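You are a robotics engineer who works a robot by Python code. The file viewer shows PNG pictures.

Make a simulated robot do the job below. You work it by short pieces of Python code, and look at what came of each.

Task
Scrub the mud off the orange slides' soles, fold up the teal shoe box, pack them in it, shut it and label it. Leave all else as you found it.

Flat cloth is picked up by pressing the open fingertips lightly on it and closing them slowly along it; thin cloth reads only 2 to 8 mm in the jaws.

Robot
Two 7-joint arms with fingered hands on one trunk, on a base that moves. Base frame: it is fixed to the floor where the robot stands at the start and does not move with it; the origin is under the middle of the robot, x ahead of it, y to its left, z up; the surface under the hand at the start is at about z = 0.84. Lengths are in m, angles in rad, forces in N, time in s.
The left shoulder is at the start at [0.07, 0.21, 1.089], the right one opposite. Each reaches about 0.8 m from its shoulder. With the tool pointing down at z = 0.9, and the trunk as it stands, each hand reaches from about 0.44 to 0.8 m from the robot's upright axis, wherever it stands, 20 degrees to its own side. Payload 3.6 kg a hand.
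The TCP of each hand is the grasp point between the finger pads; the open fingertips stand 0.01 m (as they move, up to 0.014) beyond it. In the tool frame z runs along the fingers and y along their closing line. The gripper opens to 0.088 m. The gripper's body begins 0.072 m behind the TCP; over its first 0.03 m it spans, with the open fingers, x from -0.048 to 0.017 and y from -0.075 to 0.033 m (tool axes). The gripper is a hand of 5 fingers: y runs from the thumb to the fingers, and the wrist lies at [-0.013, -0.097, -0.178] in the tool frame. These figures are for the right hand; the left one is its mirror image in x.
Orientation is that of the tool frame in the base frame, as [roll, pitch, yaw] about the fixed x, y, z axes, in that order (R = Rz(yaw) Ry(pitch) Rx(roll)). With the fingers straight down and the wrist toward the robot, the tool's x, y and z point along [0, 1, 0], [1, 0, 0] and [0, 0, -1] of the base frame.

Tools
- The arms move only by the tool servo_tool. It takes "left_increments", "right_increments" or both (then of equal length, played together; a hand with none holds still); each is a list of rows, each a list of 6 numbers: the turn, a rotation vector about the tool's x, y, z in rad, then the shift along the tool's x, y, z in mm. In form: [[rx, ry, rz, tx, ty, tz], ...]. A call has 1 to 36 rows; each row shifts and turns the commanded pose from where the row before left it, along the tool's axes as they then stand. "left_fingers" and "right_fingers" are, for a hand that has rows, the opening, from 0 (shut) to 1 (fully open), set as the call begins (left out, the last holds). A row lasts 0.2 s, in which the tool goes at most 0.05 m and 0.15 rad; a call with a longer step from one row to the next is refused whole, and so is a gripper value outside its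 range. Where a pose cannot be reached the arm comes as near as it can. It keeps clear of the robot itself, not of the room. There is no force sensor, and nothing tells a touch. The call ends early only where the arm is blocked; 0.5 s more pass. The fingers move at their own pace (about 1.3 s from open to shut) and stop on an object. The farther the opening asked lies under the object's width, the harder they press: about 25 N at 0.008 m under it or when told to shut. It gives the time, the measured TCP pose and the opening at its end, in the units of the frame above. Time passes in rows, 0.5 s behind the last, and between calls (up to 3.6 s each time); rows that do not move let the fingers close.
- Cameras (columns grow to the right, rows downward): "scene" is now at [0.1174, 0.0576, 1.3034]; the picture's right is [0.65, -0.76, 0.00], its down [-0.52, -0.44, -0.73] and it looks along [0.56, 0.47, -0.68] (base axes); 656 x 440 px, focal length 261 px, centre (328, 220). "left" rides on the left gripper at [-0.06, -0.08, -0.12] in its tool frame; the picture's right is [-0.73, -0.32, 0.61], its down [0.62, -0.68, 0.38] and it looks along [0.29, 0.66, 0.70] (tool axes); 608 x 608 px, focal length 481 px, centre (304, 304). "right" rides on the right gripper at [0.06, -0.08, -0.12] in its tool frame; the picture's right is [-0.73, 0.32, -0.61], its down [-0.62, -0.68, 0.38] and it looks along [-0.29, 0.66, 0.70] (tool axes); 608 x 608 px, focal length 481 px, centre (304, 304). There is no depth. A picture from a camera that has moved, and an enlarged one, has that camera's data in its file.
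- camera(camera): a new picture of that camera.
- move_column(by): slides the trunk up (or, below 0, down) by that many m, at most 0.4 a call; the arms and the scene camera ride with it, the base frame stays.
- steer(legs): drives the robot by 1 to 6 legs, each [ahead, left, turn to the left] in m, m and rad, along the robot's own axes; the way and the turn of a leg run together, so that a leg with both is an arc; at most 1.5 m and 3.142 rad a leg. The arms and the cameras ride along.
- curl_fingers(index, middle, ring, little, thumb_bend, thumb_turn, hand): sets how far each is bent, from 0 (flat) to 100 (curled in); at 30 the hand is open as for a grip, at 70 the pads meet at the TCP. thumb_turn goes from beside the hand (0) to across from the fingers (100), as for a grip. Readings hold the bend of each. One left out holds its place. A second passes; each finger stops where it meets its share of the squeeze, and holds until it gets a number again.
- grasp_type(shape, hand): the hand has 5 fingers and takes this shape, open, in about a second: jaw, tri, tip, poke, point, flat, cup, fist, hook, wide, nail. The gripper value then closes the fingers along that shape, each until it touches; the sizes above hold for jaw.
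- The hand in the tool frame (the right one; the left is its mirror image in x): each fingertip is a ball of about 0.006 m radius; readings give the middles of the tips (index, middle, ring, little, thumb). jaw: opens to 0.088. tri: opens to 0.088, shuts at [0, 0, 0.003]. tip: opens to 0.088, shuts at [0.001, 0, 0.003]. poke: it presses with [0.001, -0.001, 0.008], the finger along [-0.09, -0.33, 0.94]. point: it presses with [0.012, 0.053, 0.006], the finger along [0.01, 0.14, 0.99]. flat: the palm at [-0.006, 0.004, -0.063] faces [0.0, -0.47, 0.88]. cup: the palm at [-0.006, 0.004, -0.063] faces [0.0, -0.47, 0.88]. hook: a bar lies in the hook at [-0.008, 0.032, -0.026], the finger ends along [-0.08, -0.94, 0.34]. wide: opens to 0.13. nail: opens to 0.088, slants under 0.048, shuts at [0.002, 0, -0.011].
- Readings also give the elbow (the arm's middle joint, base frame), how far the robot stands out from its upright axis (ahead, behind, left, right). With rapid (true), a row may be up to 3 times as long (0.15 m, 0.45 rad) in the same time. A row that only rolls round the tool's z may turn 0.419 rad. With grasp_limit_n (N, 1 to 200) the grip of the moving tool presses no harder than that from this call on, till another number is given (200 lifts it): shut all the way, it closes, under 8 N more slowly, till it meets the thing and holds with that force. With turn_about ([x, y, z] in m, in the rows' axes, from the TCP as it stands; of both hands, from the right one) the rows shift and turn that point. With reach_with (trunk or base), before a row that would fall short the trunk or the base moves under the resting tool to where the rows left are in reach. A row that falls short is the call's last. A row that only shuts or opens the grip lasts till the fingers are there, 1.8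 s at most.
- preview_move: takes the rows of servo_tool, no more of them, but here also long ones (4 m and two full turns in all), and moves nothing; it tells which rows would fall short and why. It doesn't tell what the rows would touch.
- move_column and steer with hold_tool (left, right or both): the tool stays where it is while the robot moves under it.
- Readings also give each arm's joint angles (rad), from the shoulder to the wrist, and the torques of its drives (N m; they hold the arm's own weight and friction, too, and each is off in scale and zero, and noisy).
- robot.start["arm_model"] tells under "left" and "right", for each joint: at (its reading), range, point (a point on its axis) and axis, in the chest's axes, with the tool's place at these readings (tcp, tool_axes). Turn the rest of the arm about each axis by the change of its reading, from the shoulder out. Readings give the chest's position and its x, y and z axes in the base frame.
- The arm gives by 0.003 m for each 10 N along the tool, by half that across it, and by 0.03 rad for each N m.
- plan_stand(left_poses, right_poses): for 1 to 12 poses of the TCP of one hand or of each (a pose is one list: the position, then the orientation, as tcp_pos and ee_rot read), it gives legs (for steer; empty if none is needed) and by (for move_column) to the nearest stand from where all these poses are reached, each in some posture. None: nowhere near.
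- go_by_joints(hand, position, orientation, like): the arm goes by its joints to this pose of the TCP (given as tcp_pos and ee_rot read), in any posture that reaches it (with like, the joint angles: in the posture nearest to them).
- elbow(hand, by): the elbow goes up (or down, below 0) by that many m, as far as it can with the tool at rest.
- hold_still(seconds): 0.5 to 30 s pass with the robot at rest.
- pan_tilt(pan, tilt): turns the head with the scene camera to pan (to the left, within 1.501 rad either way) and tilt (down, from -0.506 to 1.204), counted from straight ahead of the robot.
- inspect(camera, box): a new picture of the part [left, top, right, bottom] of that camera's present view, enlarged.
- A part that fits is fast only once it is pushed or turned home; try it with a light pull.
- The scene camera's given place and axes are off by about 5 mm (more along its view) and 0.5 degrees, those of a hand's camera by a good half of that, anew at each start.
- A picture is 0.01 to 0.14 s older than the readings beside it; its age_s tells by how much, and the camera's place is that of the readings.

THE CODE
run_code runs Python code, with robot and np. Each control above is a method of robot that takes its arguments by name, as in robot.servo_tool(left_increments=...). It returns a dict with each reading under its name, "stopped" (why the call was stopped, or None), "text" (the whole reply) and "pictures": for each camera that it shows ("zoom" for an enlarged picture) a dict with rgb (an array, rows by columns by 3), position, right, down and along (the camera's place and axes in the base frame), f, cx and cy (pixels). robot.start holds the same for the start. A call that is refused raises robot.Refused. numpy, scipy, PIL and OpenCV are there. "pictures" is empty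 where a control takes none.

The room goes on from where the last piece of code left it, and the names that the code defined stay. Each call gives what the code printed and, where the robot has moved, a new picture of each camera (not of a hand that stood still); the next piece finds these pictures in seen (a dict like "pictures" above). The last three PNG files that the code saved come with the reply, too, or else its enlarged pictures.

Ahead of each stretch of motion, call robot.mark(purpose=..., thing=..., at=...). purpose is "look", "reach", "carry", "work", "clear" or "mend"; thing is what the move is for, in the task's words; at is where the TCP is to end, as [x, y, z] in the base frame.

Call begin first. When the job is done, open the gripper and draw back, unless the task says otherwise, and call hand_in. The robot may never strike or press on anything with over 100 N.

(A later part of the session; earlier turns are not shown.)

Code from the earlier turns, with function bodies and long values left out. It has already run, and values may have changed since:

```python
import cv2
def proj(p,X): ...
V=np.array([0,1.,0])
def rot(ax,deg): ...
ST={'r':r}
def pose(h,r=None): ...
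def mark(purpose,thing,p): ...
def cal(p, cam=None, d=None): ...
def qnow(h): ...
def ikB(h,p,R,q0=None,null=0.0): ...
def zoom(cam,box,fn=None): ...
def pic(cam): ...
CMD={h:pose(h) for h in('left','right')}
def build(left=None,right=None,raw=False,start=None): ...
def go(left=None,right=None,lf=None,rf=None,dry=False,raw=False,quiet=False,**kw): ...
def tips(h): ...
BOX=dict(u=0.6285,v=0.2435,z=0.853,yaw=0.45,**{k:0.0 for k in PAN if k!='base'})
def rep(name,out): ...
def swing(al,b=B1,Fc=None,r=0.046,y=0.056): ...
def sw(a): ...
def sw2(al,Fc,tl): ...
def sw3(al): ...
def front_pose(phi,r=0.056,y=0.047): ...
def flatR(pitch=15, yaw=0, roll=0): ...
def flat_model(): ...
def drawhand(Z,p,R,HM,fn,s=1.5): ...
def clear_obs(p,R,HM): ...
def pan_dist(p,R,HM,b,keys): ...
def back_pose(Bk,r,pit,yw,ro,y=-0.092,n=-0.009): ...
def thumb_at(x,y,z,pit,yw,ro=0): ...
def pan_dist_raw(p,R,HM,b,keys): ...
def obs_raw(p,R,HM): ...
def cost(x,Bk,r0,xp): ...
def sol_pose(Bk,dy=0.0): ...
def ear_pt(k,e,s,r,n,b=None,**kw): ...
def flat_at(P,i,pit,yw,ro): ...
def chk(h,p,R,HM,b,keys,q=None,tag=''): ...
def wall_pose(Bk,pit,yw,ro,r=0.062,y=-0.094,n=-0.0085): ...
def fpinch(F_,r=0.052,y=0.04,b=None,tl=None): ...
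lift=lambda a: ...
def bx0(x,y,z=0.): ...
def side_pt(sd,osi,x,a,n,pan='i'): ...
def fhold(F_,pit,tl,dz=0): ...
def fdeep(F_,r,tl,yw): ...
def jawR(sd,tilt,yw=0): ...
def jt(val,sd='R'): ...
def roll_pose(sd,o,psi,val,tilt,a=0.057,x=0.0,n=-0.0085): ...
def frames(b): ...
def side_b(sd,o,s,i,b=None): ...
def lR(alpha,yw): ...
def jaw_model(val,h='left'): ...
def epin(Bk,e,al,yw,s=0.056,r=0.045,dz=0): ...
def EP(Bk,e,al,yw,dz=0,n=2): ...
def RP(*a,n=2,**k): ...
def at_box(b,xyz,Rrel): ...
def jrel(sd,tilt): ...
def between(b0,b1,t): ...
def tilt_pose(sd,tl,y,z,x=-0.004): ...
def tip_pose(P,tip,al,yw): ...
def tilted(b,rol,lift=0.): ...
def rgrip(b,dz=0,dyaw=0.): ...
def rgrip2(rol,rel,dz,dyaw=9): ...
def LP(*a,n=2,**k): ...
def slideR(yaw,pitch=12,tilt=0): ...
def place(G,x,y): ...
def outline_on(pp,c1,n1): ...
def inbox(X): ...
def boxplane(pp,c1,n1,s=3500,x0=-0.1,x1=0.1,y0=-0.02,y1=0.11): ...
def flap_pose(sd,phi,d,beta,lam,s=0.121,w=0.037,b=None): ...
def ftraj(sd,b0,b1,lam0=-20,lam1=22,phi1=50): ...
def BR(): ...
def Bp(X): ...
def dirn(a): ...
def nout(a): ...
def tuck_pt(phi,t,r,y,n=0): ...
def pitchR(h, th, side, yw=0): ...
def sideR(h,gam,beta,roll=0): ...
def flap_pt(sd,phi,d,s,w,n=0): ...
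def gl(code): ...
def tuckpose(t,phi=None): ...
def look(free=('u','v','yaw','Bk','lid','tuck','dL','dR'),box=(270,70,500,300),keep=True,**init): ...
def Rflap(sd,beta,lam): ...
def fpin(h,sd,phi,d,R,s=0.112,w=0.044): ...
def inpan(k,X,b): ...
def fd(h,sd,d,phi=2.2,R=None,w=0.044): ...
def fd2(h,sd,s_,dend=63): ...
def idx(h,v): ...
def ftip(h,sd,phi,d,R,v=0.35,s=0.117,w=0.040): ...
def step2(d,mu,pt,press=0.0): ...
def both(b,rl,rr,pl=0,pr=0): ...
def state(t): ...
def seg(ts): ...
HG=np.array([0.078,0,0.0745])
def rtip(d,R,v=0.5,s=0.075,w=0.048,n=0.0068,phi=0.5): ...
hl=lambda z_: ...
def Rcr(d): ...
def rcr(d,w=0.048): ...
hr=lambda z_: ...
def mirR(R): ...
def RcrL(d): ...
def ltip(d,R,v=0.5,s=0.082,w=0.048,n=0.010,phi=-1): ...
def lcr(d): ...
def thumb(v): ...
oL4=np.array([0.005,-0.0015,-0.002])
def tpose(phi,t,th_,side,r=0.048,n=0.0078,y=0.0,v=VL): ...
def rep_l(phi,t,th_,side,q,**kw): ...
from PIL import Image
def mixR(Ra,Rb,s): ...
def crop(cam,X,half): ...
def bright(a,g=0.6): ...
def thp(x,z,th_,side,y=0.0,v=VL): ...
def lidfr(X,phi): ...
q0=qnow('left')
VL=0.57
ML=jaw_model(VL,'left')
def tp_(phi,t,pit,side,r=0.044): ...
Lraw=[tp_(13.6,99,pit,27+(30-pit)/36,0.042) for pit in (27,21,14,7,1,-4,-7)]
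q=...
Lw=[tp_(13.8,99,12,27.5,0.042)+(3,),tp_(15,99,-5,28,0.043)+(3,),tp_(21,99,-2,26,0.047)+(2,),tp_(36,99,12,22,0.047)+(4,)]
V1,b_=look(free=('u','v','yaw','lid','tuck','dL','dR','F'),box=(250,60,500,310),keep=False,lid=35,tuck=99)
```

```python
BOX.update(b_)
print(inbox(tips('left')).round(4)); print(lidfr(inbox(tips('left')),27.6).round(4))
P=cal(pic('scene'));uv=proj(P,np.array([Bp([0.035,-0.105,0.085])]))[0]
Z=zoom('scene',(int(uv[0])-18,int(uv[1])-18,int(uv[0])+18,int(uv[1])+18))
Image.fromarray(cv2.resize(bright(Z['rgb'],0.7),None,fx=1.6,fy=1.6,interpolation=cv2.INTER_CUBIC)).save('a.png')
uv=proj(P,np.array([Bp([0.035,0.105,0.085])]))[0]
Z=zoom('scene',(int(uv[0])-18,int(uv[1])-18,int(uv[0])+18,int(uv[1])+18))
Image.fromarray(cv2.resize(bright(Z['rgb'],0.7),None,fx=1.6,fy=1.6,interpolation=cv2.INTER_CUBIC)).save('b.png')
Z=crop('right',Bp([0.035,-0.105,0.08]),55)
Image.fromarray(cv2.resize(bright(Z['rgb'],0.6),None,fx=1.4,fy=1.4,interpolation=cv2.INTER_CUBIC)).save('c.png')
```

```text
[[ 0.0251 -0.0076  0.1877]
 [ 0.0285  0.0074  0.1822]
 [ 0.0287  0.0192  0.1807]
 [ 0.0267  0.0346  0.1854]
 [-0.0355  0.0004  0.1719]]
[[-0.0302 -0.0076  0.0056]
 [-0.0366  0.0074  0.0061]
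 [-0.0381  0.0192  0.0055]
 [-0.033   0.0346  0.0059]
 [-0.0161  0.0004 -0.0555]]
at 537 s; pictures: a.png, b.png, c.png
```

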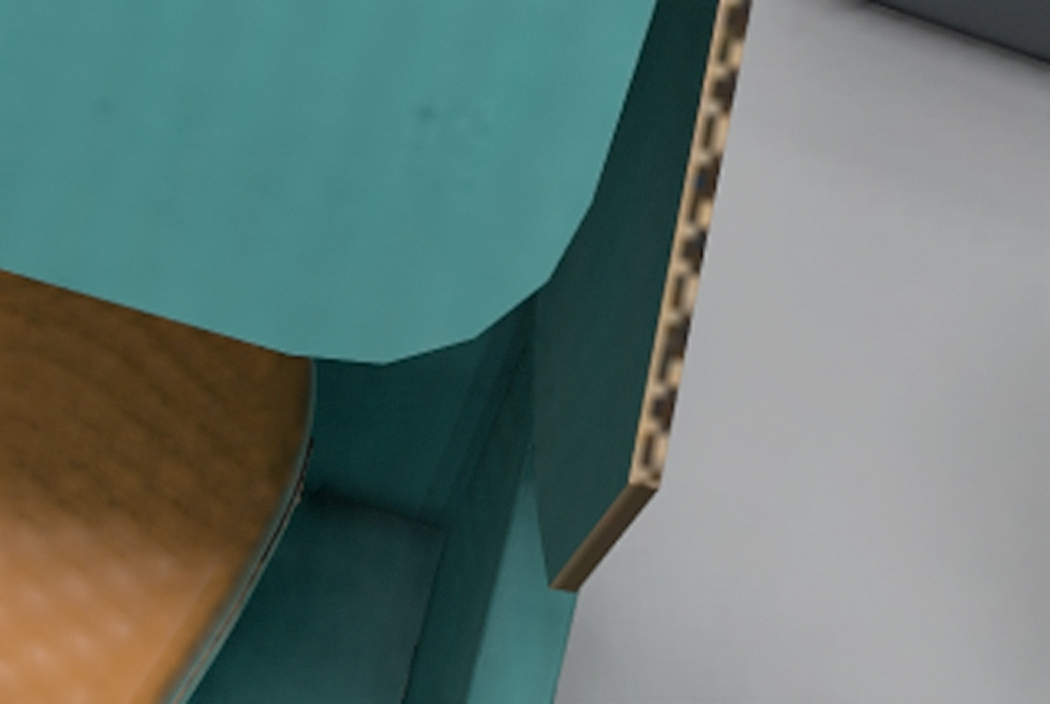

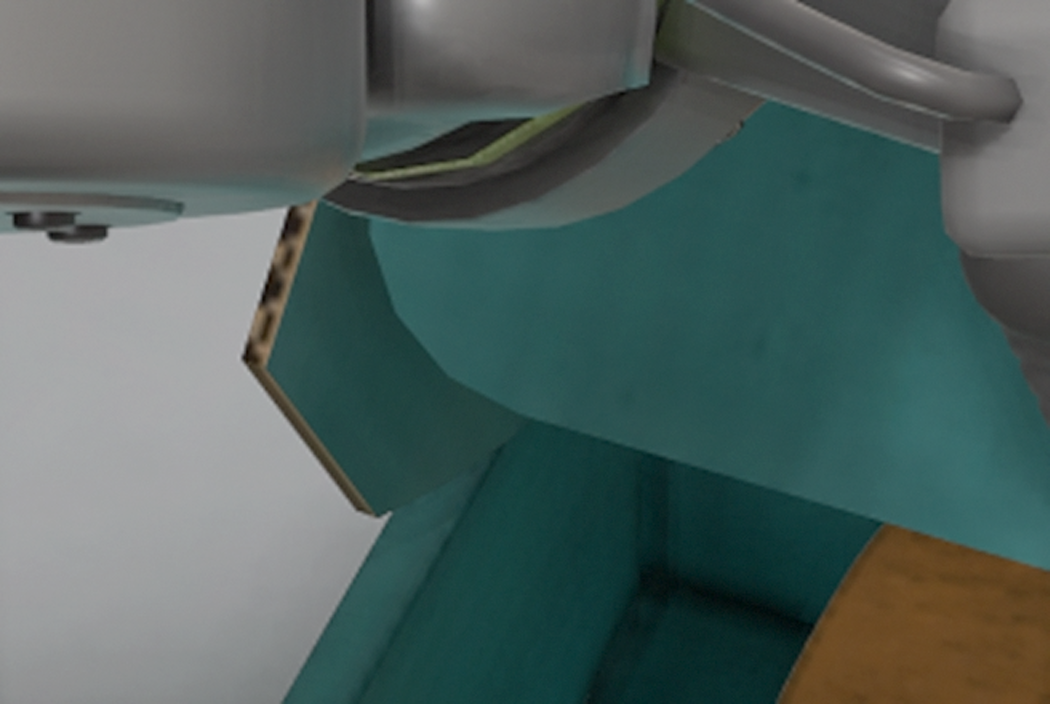

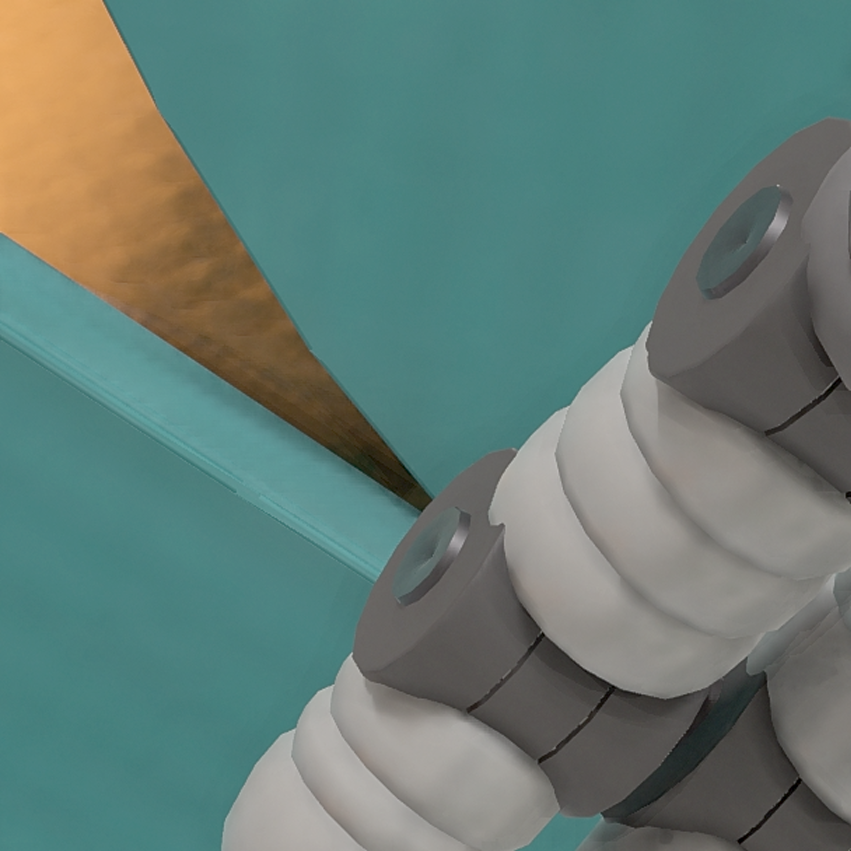

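```python
P=cal(pic('scene'));uv=proj(P,np.array([Bp([0.025,-0.105,0.085])]))[0]
Zs_=zoom('scene',(int(uv[0])-18,int(uv[1])-18,int(uv[0])+18,int(uv[1])+18))
Zr_=crop('right',Bp([0.03,-0.105,0.08]),80)
def ovl(Z,sc,fn):
    Zc=cal(Z);im=cv2.resize(bright(Z['rgb'],0.6),None,fx=sc,fy=sc,interpolation=cv2.INTER_CUBIC).copy()
    pts=[Bp(flap_pt('R',27.6,84.4,s,w,0)) for s,w in[(0.002,0),(0.004,0.0115),(0.012,0.0245),(0.027,0.0385),(0.046,0.0525),(0.068,0.065)]]
    for a in proj(Zc,np.array(pts))*sc: cv2.circle(im,(int(a[0]),int(a[1])),3,(255,0,0),-1)
    for yy in(-0.1056,-0.1142):
        a=proj(Zc,np.array([Bp([0.0765,yy,0.077]),Bp([-0.04,yy,0.077])]))*sc;cv2.line(im,tuple(a[0].astype(int)),tuple(a[1].astype(int)),(255,255,0),1)
    Image.fromarray(im).save(fn)
ovl(Zs_,2,'a.png');ovl(Zr_,2,'b.png')
print(inbox(cal(Zr_)['position']),inbox(cal(Zs_)['position']))
```

```text
[-0.0206 -0.2981  0.2165] [-0.3733 -0.0691  0.5423]
at 537 s; pictures: a.png, b.png
```

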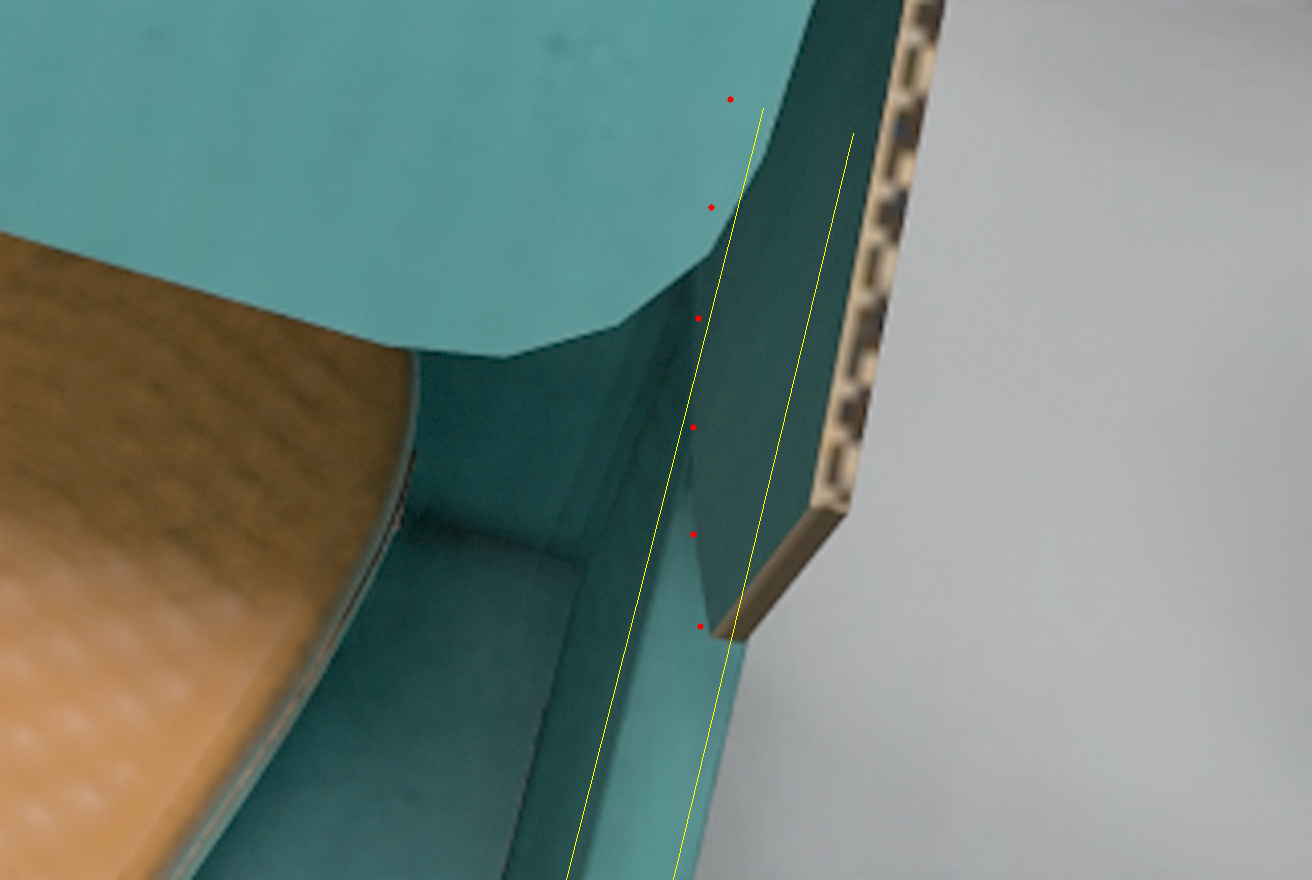

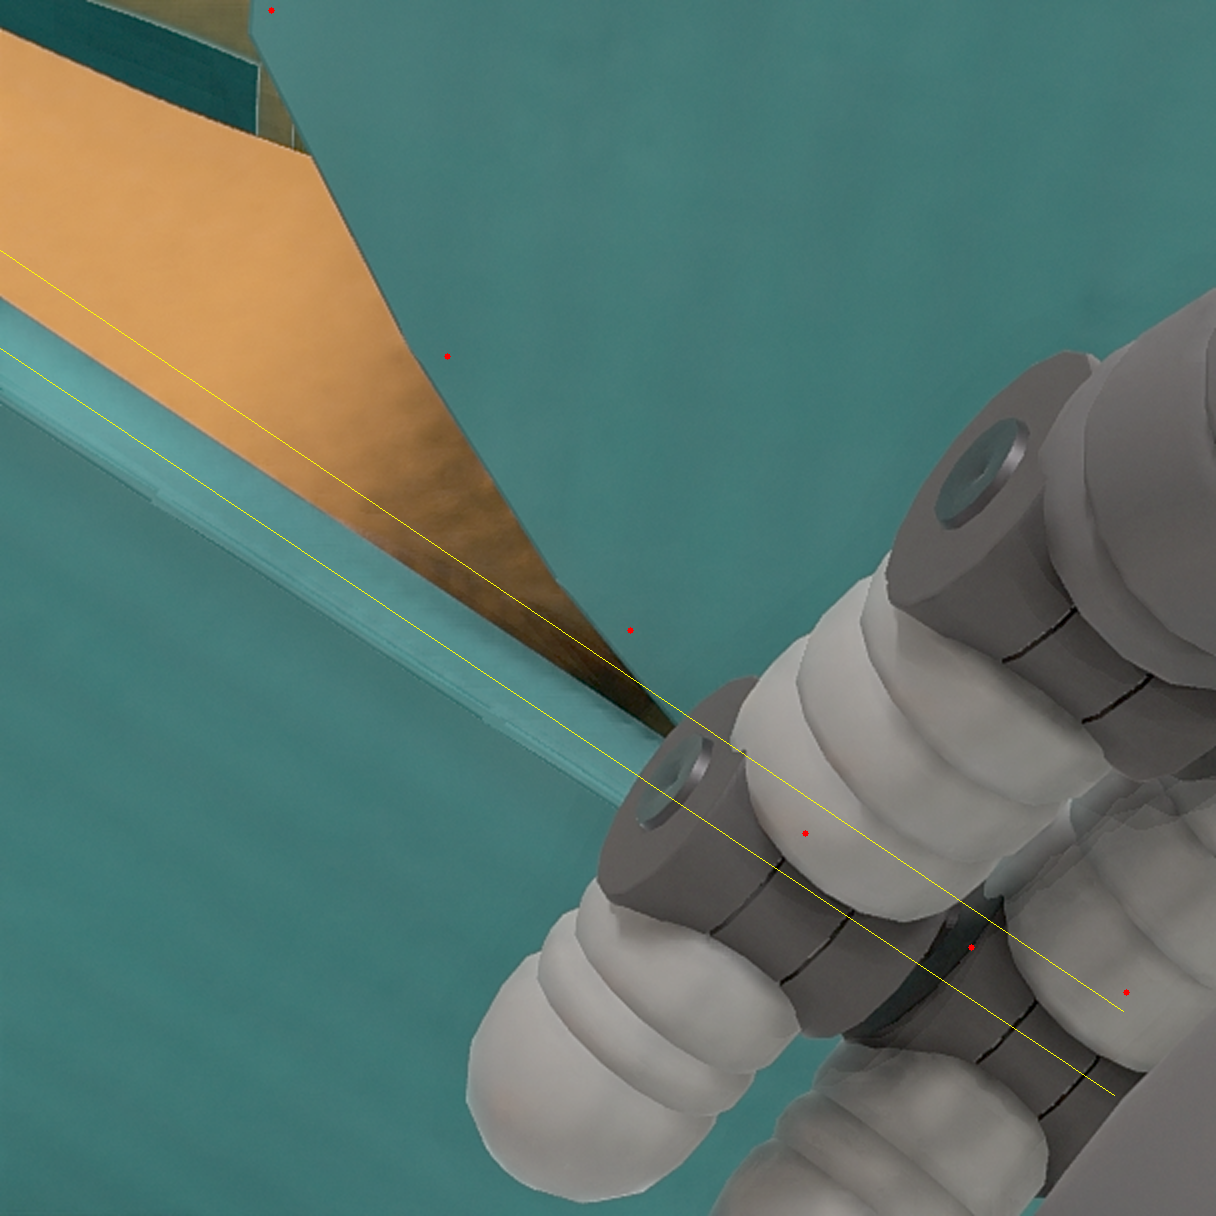

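```python
def lidpt(phi,a,y,n): return HG+(0.155+a)*dirn(phi)+n*nout(phi)+[0,y,0]
def thumb_rt(X,phi):
    f=lidfr(X[None],phi)[0];rr=np.hypot(f[0],f[2]);t=np.degrees(np.arctan2(-f[2],f[0]))+np.degrees(np.arcsin(0.0078/rr));return round(float(np.sqrt(rr**2-0.0078**2)),4),round(float(t),1)
def mid(v): return np.array([0.009,0.007+0.043*v,0.0037])
def cpose(phi,a,rel,side,v,n=0.006,y=0.007,off=None):
    R=pitchR('left',phi-rel,side);return Bp(lidpt(phi,a,y,n))-R@mid(v)+(oL4 if off is None else off),R
print('now',thumb_rt(inbox(tips('left'))[4],27.6), np.array(ST['r']['left_fingertips']).round(4), inbox(CMD['left'][0]).round(4))
oL5=np.array([0.0042,-0.0018,-0.0027])
q=qnow('left');VL=0.5;ML=jaw_model(VL,'left')
for phi,a,rel,side in[(28,-0.036,16,22),(30,-0.036,18,22),(38,-0.035,23,20),(49,-0.034,28,18),(56,-0.034,26,17),(62,-0.034,24,15),(68,-0.034,24,15),(72,-0.034,26,15)]:
    p,R=cpose(phi,a,rel,side,VL,off=oL5);q,e,J=ikB('left',p,R,q);X=inbox(p-oL5+ML[:,:3]@R.T);f=lidfr(X[[0,5,10,15]],phi);rt=thumb_rt(X[29],phi)
    print(phi,inbox(p).round(4),round(e,4),q.round(2),J[3].round(2),'n',f[:,2].round(3),'thumb',rt,pan_dist(p-oL5,R,ML[29:],dict(BOX,lid=phi-0.5,tuck=rt[1]),['F']),'tip',tuck_pt(phi,rt[1],0.069,0).round(4))
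print(inbox(pose('right')[0]),BR().T@pose('right')[1])
MR=jaw_model(0.8,'right');q=qnow('right')
for tilt,yw in[(25,0),(25,15),(25,-15),(30,15)]:
    R=jawR('R',tilt,yw);p=Bp([-0.015,-0.1075,0.135])-R@idx('right',0.8);X=inbox(p+MR[:,:3]@R.T)
    print(tilt,yw,X[[0,5,10,15,2,7,29]].round(3).tolist());chk('right',p,R,MR,dict(BOX,dR=92),['dR','oR','lid'],q)
```

```text
now (0.0572, 114.0) [[-0.0055  0.0319  0.0032]
 [ 0.0107  0.0336  0.0031]
 [ 0.0222  0.0331  0.0001]
 [ 0.0346  0.0317 -0.0104]
 [ 0.001  -0.0309  0.0031]] [-0.0027 -0.003   0.1785]
28 [ 0.002  -0.0025  0.1804] 0.0001 [ 1.45  0.75 -1.49  2.12  0.74 -1.02  1.5 ] [0.26 0.42 1.16] n [0.007 0.005 0.005 0.008] thumb (0.0493, 117.1) {'F': (0.106, 0)} tip [-0.0342  0.      0.1548]
30 [-0.0018 -0.0025  0.1786] 0.0 [ 1.44  0.76 -1.49  2.14  0.73 -1.02  1.5 ] [0.26 0.42 1.16] n [0.007 0.005 0.004 0.008] thumb (0.048, 115.6) {'F': (0.103, 0)} tip [-0.0385  0.      0.1518]
38 [-0.0166 -0.0027  0.169 ] 0.0 [ 1.41  0.77 -1.51  2.22  0.6  -1.08  1.56] [0.25 0.42 1.15] n [0.007 0.005 0.005 0.009] thumb (0.0448, 110.6) {'F': (0.087, 0)} tip [-0.0534  0.      0.1377]
49 [-0.0344 -0.0029  0.1514] 0.0001 [ 1.33  0.79 -1.56  2.32  0.34 -1.14  1.65] [0.25 0.42 1.13] n [0.007 0.005 0.005 0.01 ] thumb (0.0417, 105.1) {'F': (0.062, 0)} tip [-0.0691  0.      0.1141]
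56 [-0.0429 -0.003   0.1355] 0.0 [ 1.21  0.8  -1.61  2.36  0.   -1.17  1.72] [0.24 0.42 1.1 ] n [0.007 0.005 0.005 0.01 ] thumb (0.043, 107.1) {'F': (0.042, 0)} tip [-0.0706  0.      0.0952]
62 [-0.0483 -0.0032  0.121 ] 0.0 [ 1.11  0.79 -1.66  2.36 -0.3  -1.22  1.76] [0.23 0.41 1.08] n [0.007 0.005 0.005 0.01 ] thumb (0.0444, 109.2) {'F': (0.025, 0)} tip [-0.0694  0.      0.0791]
68 [-0.0527 -0.0032  0.1071] 0.0 [ 1.02  0.78 -1.71  2.33 -0.54 -1.21  1.81] [0.22 0.41 1.06] n [0.007 0.005 0.005 0.01 ] thumb (0.0444, 109.2) {'F': (0.01, 0)} tip [-0.0691  0.      0.0636]
72 [-0.0554 -0.0032  0.0985] 0.0 [ 0.99  0.78 -1.72  2.3  -0.63 -1.21  1.84] [0.21 0.41 1.05] n [0.007 0.005 0.005 0.01 ] thumb (0.0431, 107.4) {'F': (0.003, 0)} tip [-0.0701  0.      0.0534]
[ 0.0289 -0.1936  0.1098] [[-0.993   0.0494 -0.1076]
 [ 0.0249  0.9755  0.2186]
 [ 0.1157  0.2144 -0.9699]]
25 0 [[-0.015, -0.108, 0.135], [-0.001, -0.108, 0.135], [0.013, -0.109, 0.138], [0.026, -0.112, 0.149], [-0.015, -0.114, 0.167], [-0.001, -0.114, 0.167], [-0.01, -0.182, 0.101]]
 0.0 [ 1.1   1.05 -1.26  1.84  2.19 -0.75 -1.05] el [ 0.48 -0.42  1.11] {} {'dR': (-0.004, 6), 'lid': (0.002, 16)}
25 15 [[-0.015, -0.108, 0.135], [-0.001, -0.111, 0.135], [0.012, -0.116, 0.138], [0.024, -0.122, 0.149], [-0.017, -0.113, 0.167], [-0.003, -0.117, 0.167], [-0.029, -0.181, 0.101]]
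 0.0 [ 1.17  1.16 -1.41  2.06  1.83 -0.44 -0.57] el [ 0.46 -0.44  1.13] {} {'dR': (-0.003, 1), 'lid': (0.011, 16)}
25 -15 [[-0.015, -0.108, 0.135], [-0.001, -0.104, 0.135], [0.012, -0.101, 0.138], [0.026, -0.101, 0.149], [-0.013, -0.113, 0.167], [0.0, -0.11, 0.167], [0.009, -0.178, 0.101]]
 0.0 [ 1.13  0.9  -1.24  1.6   2.32 -1.07 -1.29] el [ 0.5  -0.38  1.1 ] {} {'dR': (-0.008, 10), 'lid': (-0.006, 17)}
30 15 [[-0.015, -0.108, 0.135], [-0.001, -0.111, 0.135], [0.012, -0.116, 0.138], [0.023, -0.123, 0.148], [-0.017, -0.116, 0.166], [-0.004, -0.12, 0.166], [-0.029, -0.178, 0.095]]
 0.0 [ 1.06  1.17 -1.35  2.05  1.99 -0.37 -0.78] el [ 0.46 -0.45  1.12] {} {'dR': (-0.002, 1), 'lid': (0.014, 16)}
at 537 s; pictures: none, as the robot has not moved
```

```python
Rf=jawR('R',27,12);oR5=np.array([-0.0015,-0.002,0.0005])
def fpose(x,y,z,R=None): 
    R=Rf if R is None else R;return Bp([x,y,z])-R@idx('right',0.8)+oR5,R
Rw=[fpose(-0.010,-0.124,0.134)+(4,),fpose(-0.015,-0.1075,0.135)+(3,)]
Lw=[cpose(28,-0.036,16,22,VL,off=oL5)+(2,)]
S=build(Lw,Rw);q=None
for i,(p,R) in enumerate(S['right']): q=chk('right',p-oR5,R,MR,BOX,['lid','dR','oR'],q,'R%d'%i)
mark('mend','teal shoe box dust flap',Rw[-1][0])
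r=go(left=Lw,right=Rw,lf=VL,rf=0.8)
V1,b_=look(free=('u','v','yaw','lid','tuck','dL','dR','F'),box=(250,60,500,310),keep=False,lid=27.5,tuck=114,dR=91)
print(inbox(tips('left')).round(4),inbox(tips('right')).round(4))
```

```text
R0 0.0 [ 1.21  1.03 -1.32  1.69  2.13 -0.93 -0.92] el [ 0.49 -0.41  1.13] {} {}
R1 0.0 [ 1.15  1.1  -1.3   1.82  2.12 -0.76 -0.91] el [ 0.47 -0.43  1.12] {} {}
R2 0.0 [ 1.09  1.16 -1.3   1.94  2.11 -0.59 -0.9 ] el [ 0.46 -0.45  1.12] {} {'dR': (0.015, 1)}
R3 0.0 [ 1.07  1.17 -1.31  1.99  2.08 -0.51 -0.88] el [ 0.46 -0.45  1.12] {} {'dR': (0.008, 1)}
R4 0.0 [ 1.08  1.16 -1.32  2.    2.05 -0.49 -0.84] el [ 0.46 -0.45  1.12] {} {'lid': (0.019, 16), 'dR': (0.001, 1)}
R5 0.0002 [ 1.1   1.15 -1.34  2.01  2.02 -0.48 -0.8 ] el [ 0.46 -0.44  1.12] {} {'lid': (0.013, 16), 'dR': (-0.005, 1)}
R6 0.0001 [ 1.1   1.14 -1.35  2.02  2.   -0.47 -0.78] el [ 0.46 -0.44  1.12] {} {'lid': (0.01, 16), 'dR': (-0.008, 1)}
left t 538.6 at [0.5738 0.1315 1.0345] dev mm [-4.4  1.9  1.6] deg [ 0.4 -0.1  0.2] open 0.0374 q [1.449, 0.759, -1.485, 2.147, 0.735, -1.037, 1.503] el [0.26 0.42 1.16] tq [7.83, 0.85, 4.68, -0.21, -0.25, 0.0, -0.04]
right t 538.6 at [ 0.5837 -0.015   0.9702] dev mm [ 1.4  1.3 -2.1] deg [ 0.4 -0.1  0.1] open 0.0681 q [1.1, 1.154, -1.349, 2.016, 2.035, -0.464, -0.822] el [ 0.46 -0.44  1.13] tq [8.8, 2.17, 4.91, 2.09, 0.34, 0.47, 0.0]
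fit {'u': (np.float64(0.5688), 0.1), 'v': (np.float64(0.1313), 0.1), 'yaw': (np.float64(10.4), 0.0), 'lid': (np.float64(26.7), 0.0), 'tuck': (np.float64(122.7), 0.2), 'dL': (np.float64(88.7), 0.3), 'dR': (np.float64(91.0), 0.2), 'F': (np.float64(88.7), 0.1)}
[[ 0.0208 -0.0056  0.1861]
 [ 0.0235  0.008   0.1811]
 [ 0.025   0.0223  0.18  ]
 [ 0.0239  0.0367  0.1836]
 [-0.0266  0.0005  0.1751]] [[-0.015  -0.1081  0.134 ]
 [-0.0022 -0.1097  0.1322]
 [ 0.0123 -0.1138  0.1374]
 [ 0.0238 -0.1228  0.1486]
 [-0.025  -0.1805  0.0965]]
at 539 s; pictures: scene, right, left, a.png, b.png
```

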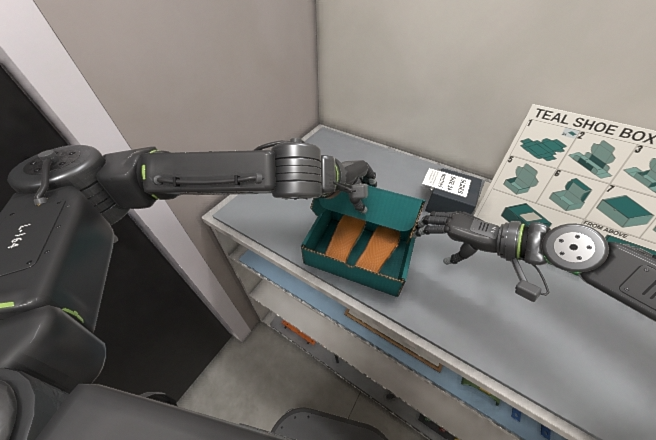

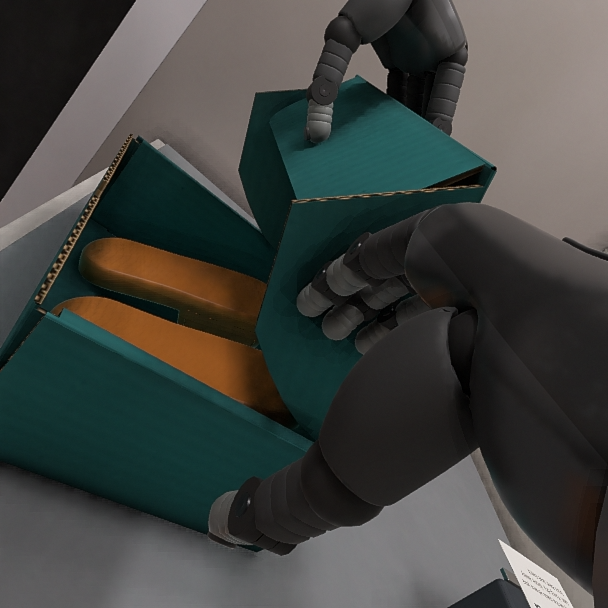

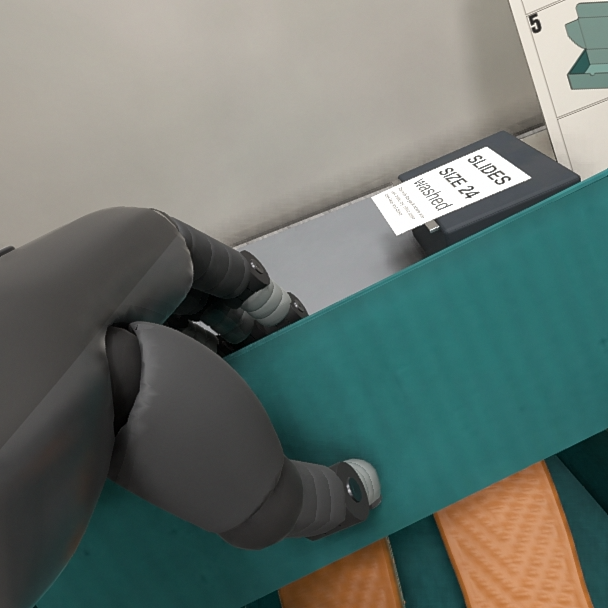

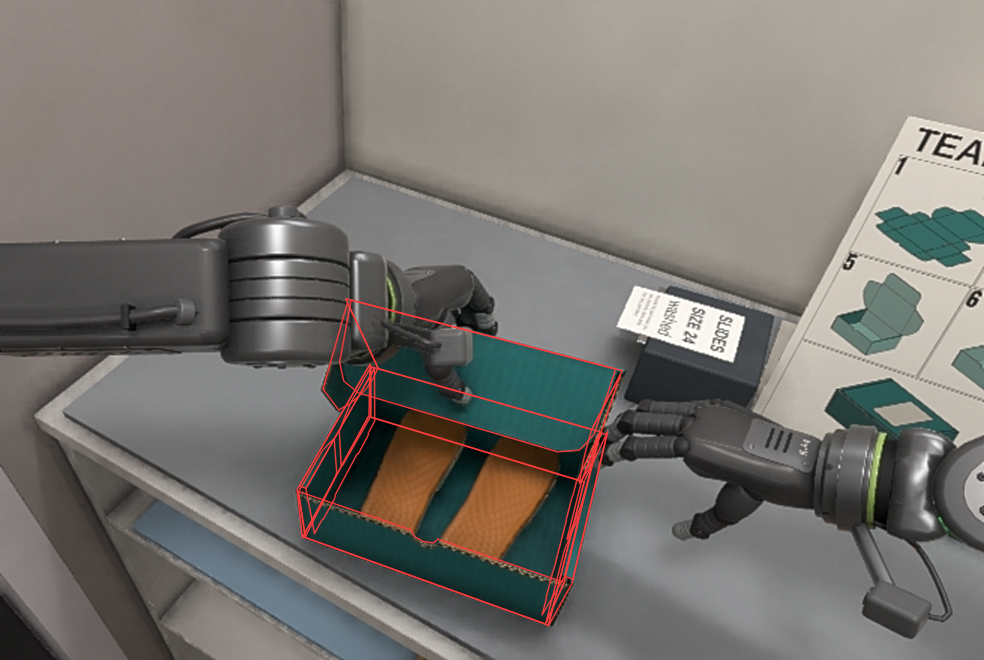

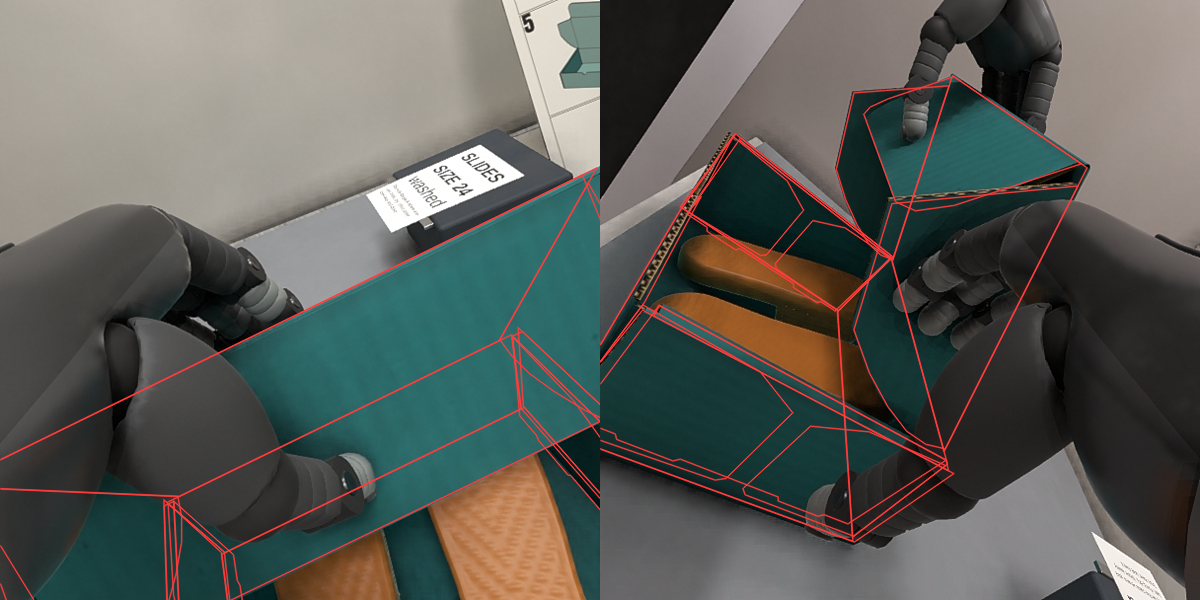

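```python
BOX.update(b_)
print(lidfr(inbox(tips('left')),27.2).round(4),thumb_rt(inbox(tips('left'))[4],27.2),np.array(ST['r']['left_fingertips']).round(4))
def ovl(Z,sc,fn,sd='L',phi=27.2,d=88.7,draw=True):
    sg=1 if sd=='L' else -1
    Zc=cal(Z);im=cv2.resize(bright(Z['rgb'],0.6),None,fx=sc,fy=sc,interpolation=cv2.INTER_CUBIC).copy()
    if draw:
        pts=[Bp(flap_pt(sd,phi,d,s,w,0)) for s,w in[(0.002,0),(0.004,0.0115),(0.012,0.0245),(0.027,0.0385),(0.046,0.0525),(0.068,0.065)]]
        for a in proj(Zc,np.array(pts))*sc: cv2.circle(im,(int(a[0]),int(a[1])),3,(255,0,0),-1)
    Image.fromarray(im).save(fn)
ovl(crop('right',Bp([0.035,0.105,0.08]),50),1.5,'a.png')
P=cal(pic('scene'));uv=proj(P,np.array([Bp([0.025,0.105,0.085])]))[0]
ovl(zoom('scene',(int(uv[0])-18,int(uv[1])-18,int(uv[0])+18,int(uv[1])+18)),1.6,'b.png')
```

```text
[[-0.0328 -0.0066  0.0063]
 [-0.0385  0.007   0.0065]
 [-0.0402  0.0213  0.0074]
 [-0.0365  0.0357  0.0081]
 [-0.0209 -0.0004 -0.0408]] (0.0452, 126.9) [[-0.0051  0.0232  0.0029]
 [ 0.0096  0.0248  0.003 ]
 [ 0.0234  0.0261 -0.001 ]
 [ 0.0354  0.0258 -0.0098]
 [ 0.0009 -0.0254  0.0013]]
at 539 s; pictures: a.png, b.png
```

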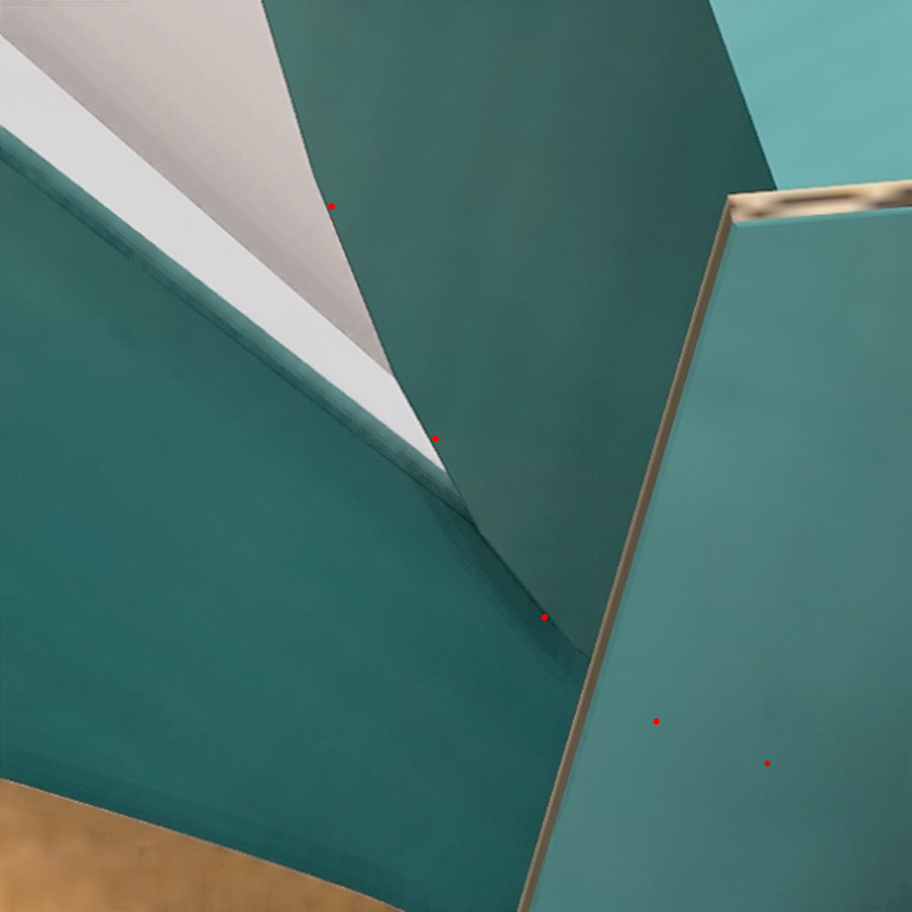

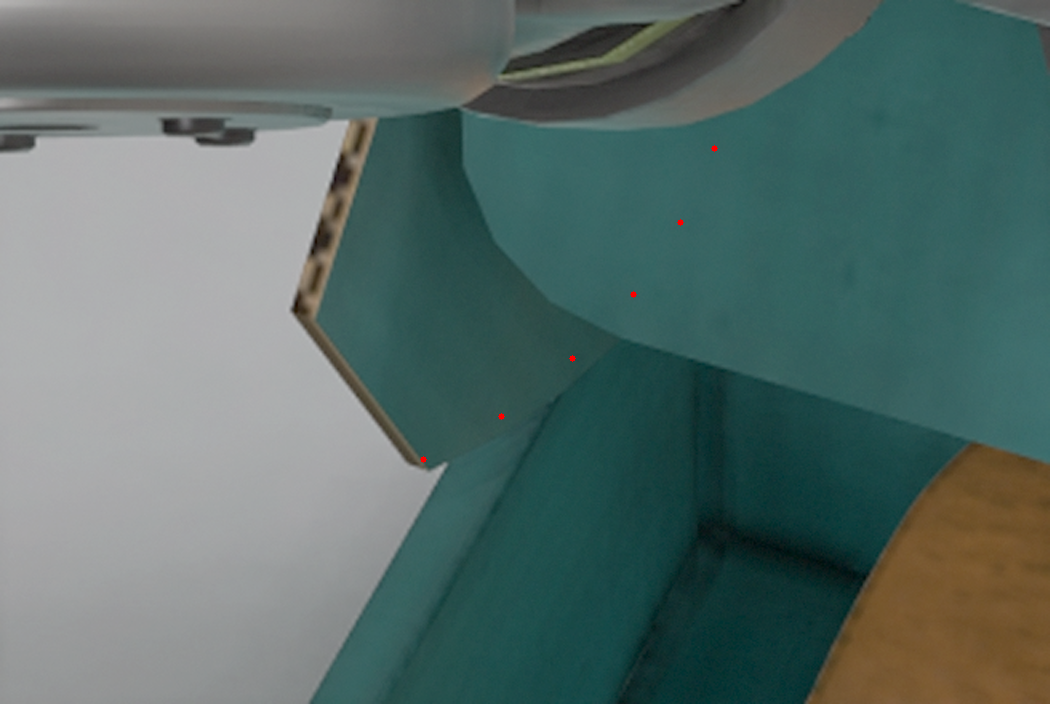

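```python
def about(PR,C,deg,ax=None):
    Rm=rot(BR()@V if ax is None else ax,-deg);return C+Rm@(PR[0]-C),Rm@PR[1]   # +deg closes the lid
def swing(PR,dphi,drel,ft,da=0,phi=None):
    PR=about(PR,PR[0]+PR[1]@ft,-drel)
    if da: PR=(PR[0]+BR()@dirn(phi)*da,PR[1])
    return about(PR,Bp(HG),dphi)
ft=np.array(ST['r']['left_fingertips'])[1];th_=np.array(ST['r']['left_fingertips'])[4]
C0=CMD['left'];offL=pose('left')[0]-C0[0]
q=qnow('left')
for dphi,drel in[(0,0),(7,3),(14,7),(21,11)]:
    p,R=swing(C0,dphi,drel,ft);q,e,J=ikB('left',p,R,q)
    print(27.2+dphi,round(e,4),q.round(2),lidfr(inbox((p+offL+R@ft)[None]),27.2+dphi).round(4),thumb_rt(inbox(p+offL+R@th_),27.2+dphi))
Lw=[swing(C0,7,3,ft)+(3,),swing(C0,14,7,ft)+(2,),swing(C0,21,11,ft)+(3,)]
i0=inbox(tips('right'))[0];print(i0)
def rsh(d): return CMD['right'][0]+BR()@np.array(d),CMD['right'][1]
Rw=[rsh([-0.005,0.0005,-0.009])+(3,),rsh([-0.010,0.0005,-0.018])+(2,),rsh([-0.014,0.0005,-0.028])+(3,)]
q=None
for (p,R,n),ph in zip(Rw,(34,41,48)): q=chk('right',p-oR5,R,MR,dict(BOX,lid=ph),['lid','dR','oR'],q,str(ph))
```

```text
27.2 0.0001 [ 1.45  0.75 -1.49  2.12  0.74 -1.02  1.49] [[-0.0387  0.0069  0.0064]] (0.0451, 126.9)
34.2 0.0 [ 1.39  0.78 -1.5   2.2   0.59 -1.02  1.56] [[-0.0383  0.0069  0.0069]] (0.0426, 125.0)
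41.2 0.0 [ 1.34  0.81 -1.51  2.26  0.45 -1.03  1.61] [[-0.0381  0.0069  0.0073]] (0.0393, 122.6)
48.2 0.0 [ 1.28  0.83 -1.52  2.31  0.31 -1.04  1.65] [[-0.0379  0.0069  0.0078]] (0.0361, 120.1)
[-0.0084 -0.109   0.134 ]
34 0.0 [ 1.1   1.15 -1.37  2.02  2.   -0.45 -0.79] el [ 0.46 -0.44  1.12] {} {'lid': (0.009, 16), 'dR': (-0.003, 1)}
41 0.0002 [ 1.08  1.15 -1.38  2.03  1.99 -0.43 -0.81] el [ 0.46 -0.44  1.12] {} {'lid': (0.009, 16), 'dR': (-0.003, 1)}
48 0.0002 [ 1.06  1.15 -1.39  2.03  1.99 -0.41 -0.83] el [ 0.46 -0.45  1.11] {} {'lid': (0.008, 11), 'dR': (-0.003, 1)}
at 539 s; pictures: none, as the robot has not moved
```

```python
Lw=[swing(C0,7,0,ft)+(3,),swing(C0,14,1.5,ft)+(2,),swing(C0,21,3,ft)+(3,)]
mark('work','teal shoe box lid',Lw[-1][0])
r=go(left=Lw,right=Rw)
V1,b_=look(free=('u','v','yaw','lid','tuck','dL','dR','F'),box=(250,60,500,310),keep=False,lid=46,tuck=122,dR=91)
print(inbox(tips('left')).round(4),inbox(tips('right')).round(4))
```

```text
left t 541.0 at [0.5409 0.1254 1.0044] dev mm [-4.1  1.9  2. ] deg [ 0.3 -0.4  0.3] open 0.0382 q [1.173, 0.843, -1.517, 2.356, 0.044, -1.058, 1.696] el [0.22 0.43 1.1 ] tq [6.1, 0.93, 4.46, 3.35, -0.27, 0.43, 0.02]
right t 541.0 at [ 0.5693 -0.016   0.9424] dev mm [ 0.9  2.3 -1.9] deg [ 0.5 -0.   0.2] open 0.069 q [1.023, 1.157, -1.36, 2.033, 2.018, -0.407, -0.873] el [ 0.45 -0.45  1.12] tq [8.76, 1.87, 4.9, 2.07, 0.32, 0.59, 0.04]
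fit {'u': (np.float64(0.5682), 0.1), 'v': (np.float64(0.1317), 0.1), 'yaw': (np.float64(10.9), 0.0), 'lid': (np.float64(46.8), 0.0), 'tuck': (np.float64(120.4), 0.3), 'dL': (np.float64(91.9), 1.5), 'dR': (np.float64(94.9), 0.3), 'F': (np.float64(88.3), 0.1)}
[[-0.0077 -0.0066  0.163 ]
 [-0.0041  0.006   0.1594]
 [-0.002   0.0213  0.1585]
 [-0.0041  0.0357  0.1615]
 [-0.0498 -0.002   0.1365]] [[-0.023  -0.1064  0.1047]
 [-0.0091 -0.1102  0.1062]
 [ 0.0045 -0.1132  0.1096]
 [ 0.016  -0.1223  0.1208]
 [-0.0331 -0.1797  0.0687]]
at 541 s; pictures: scene, right, left, a.png, b.png
```

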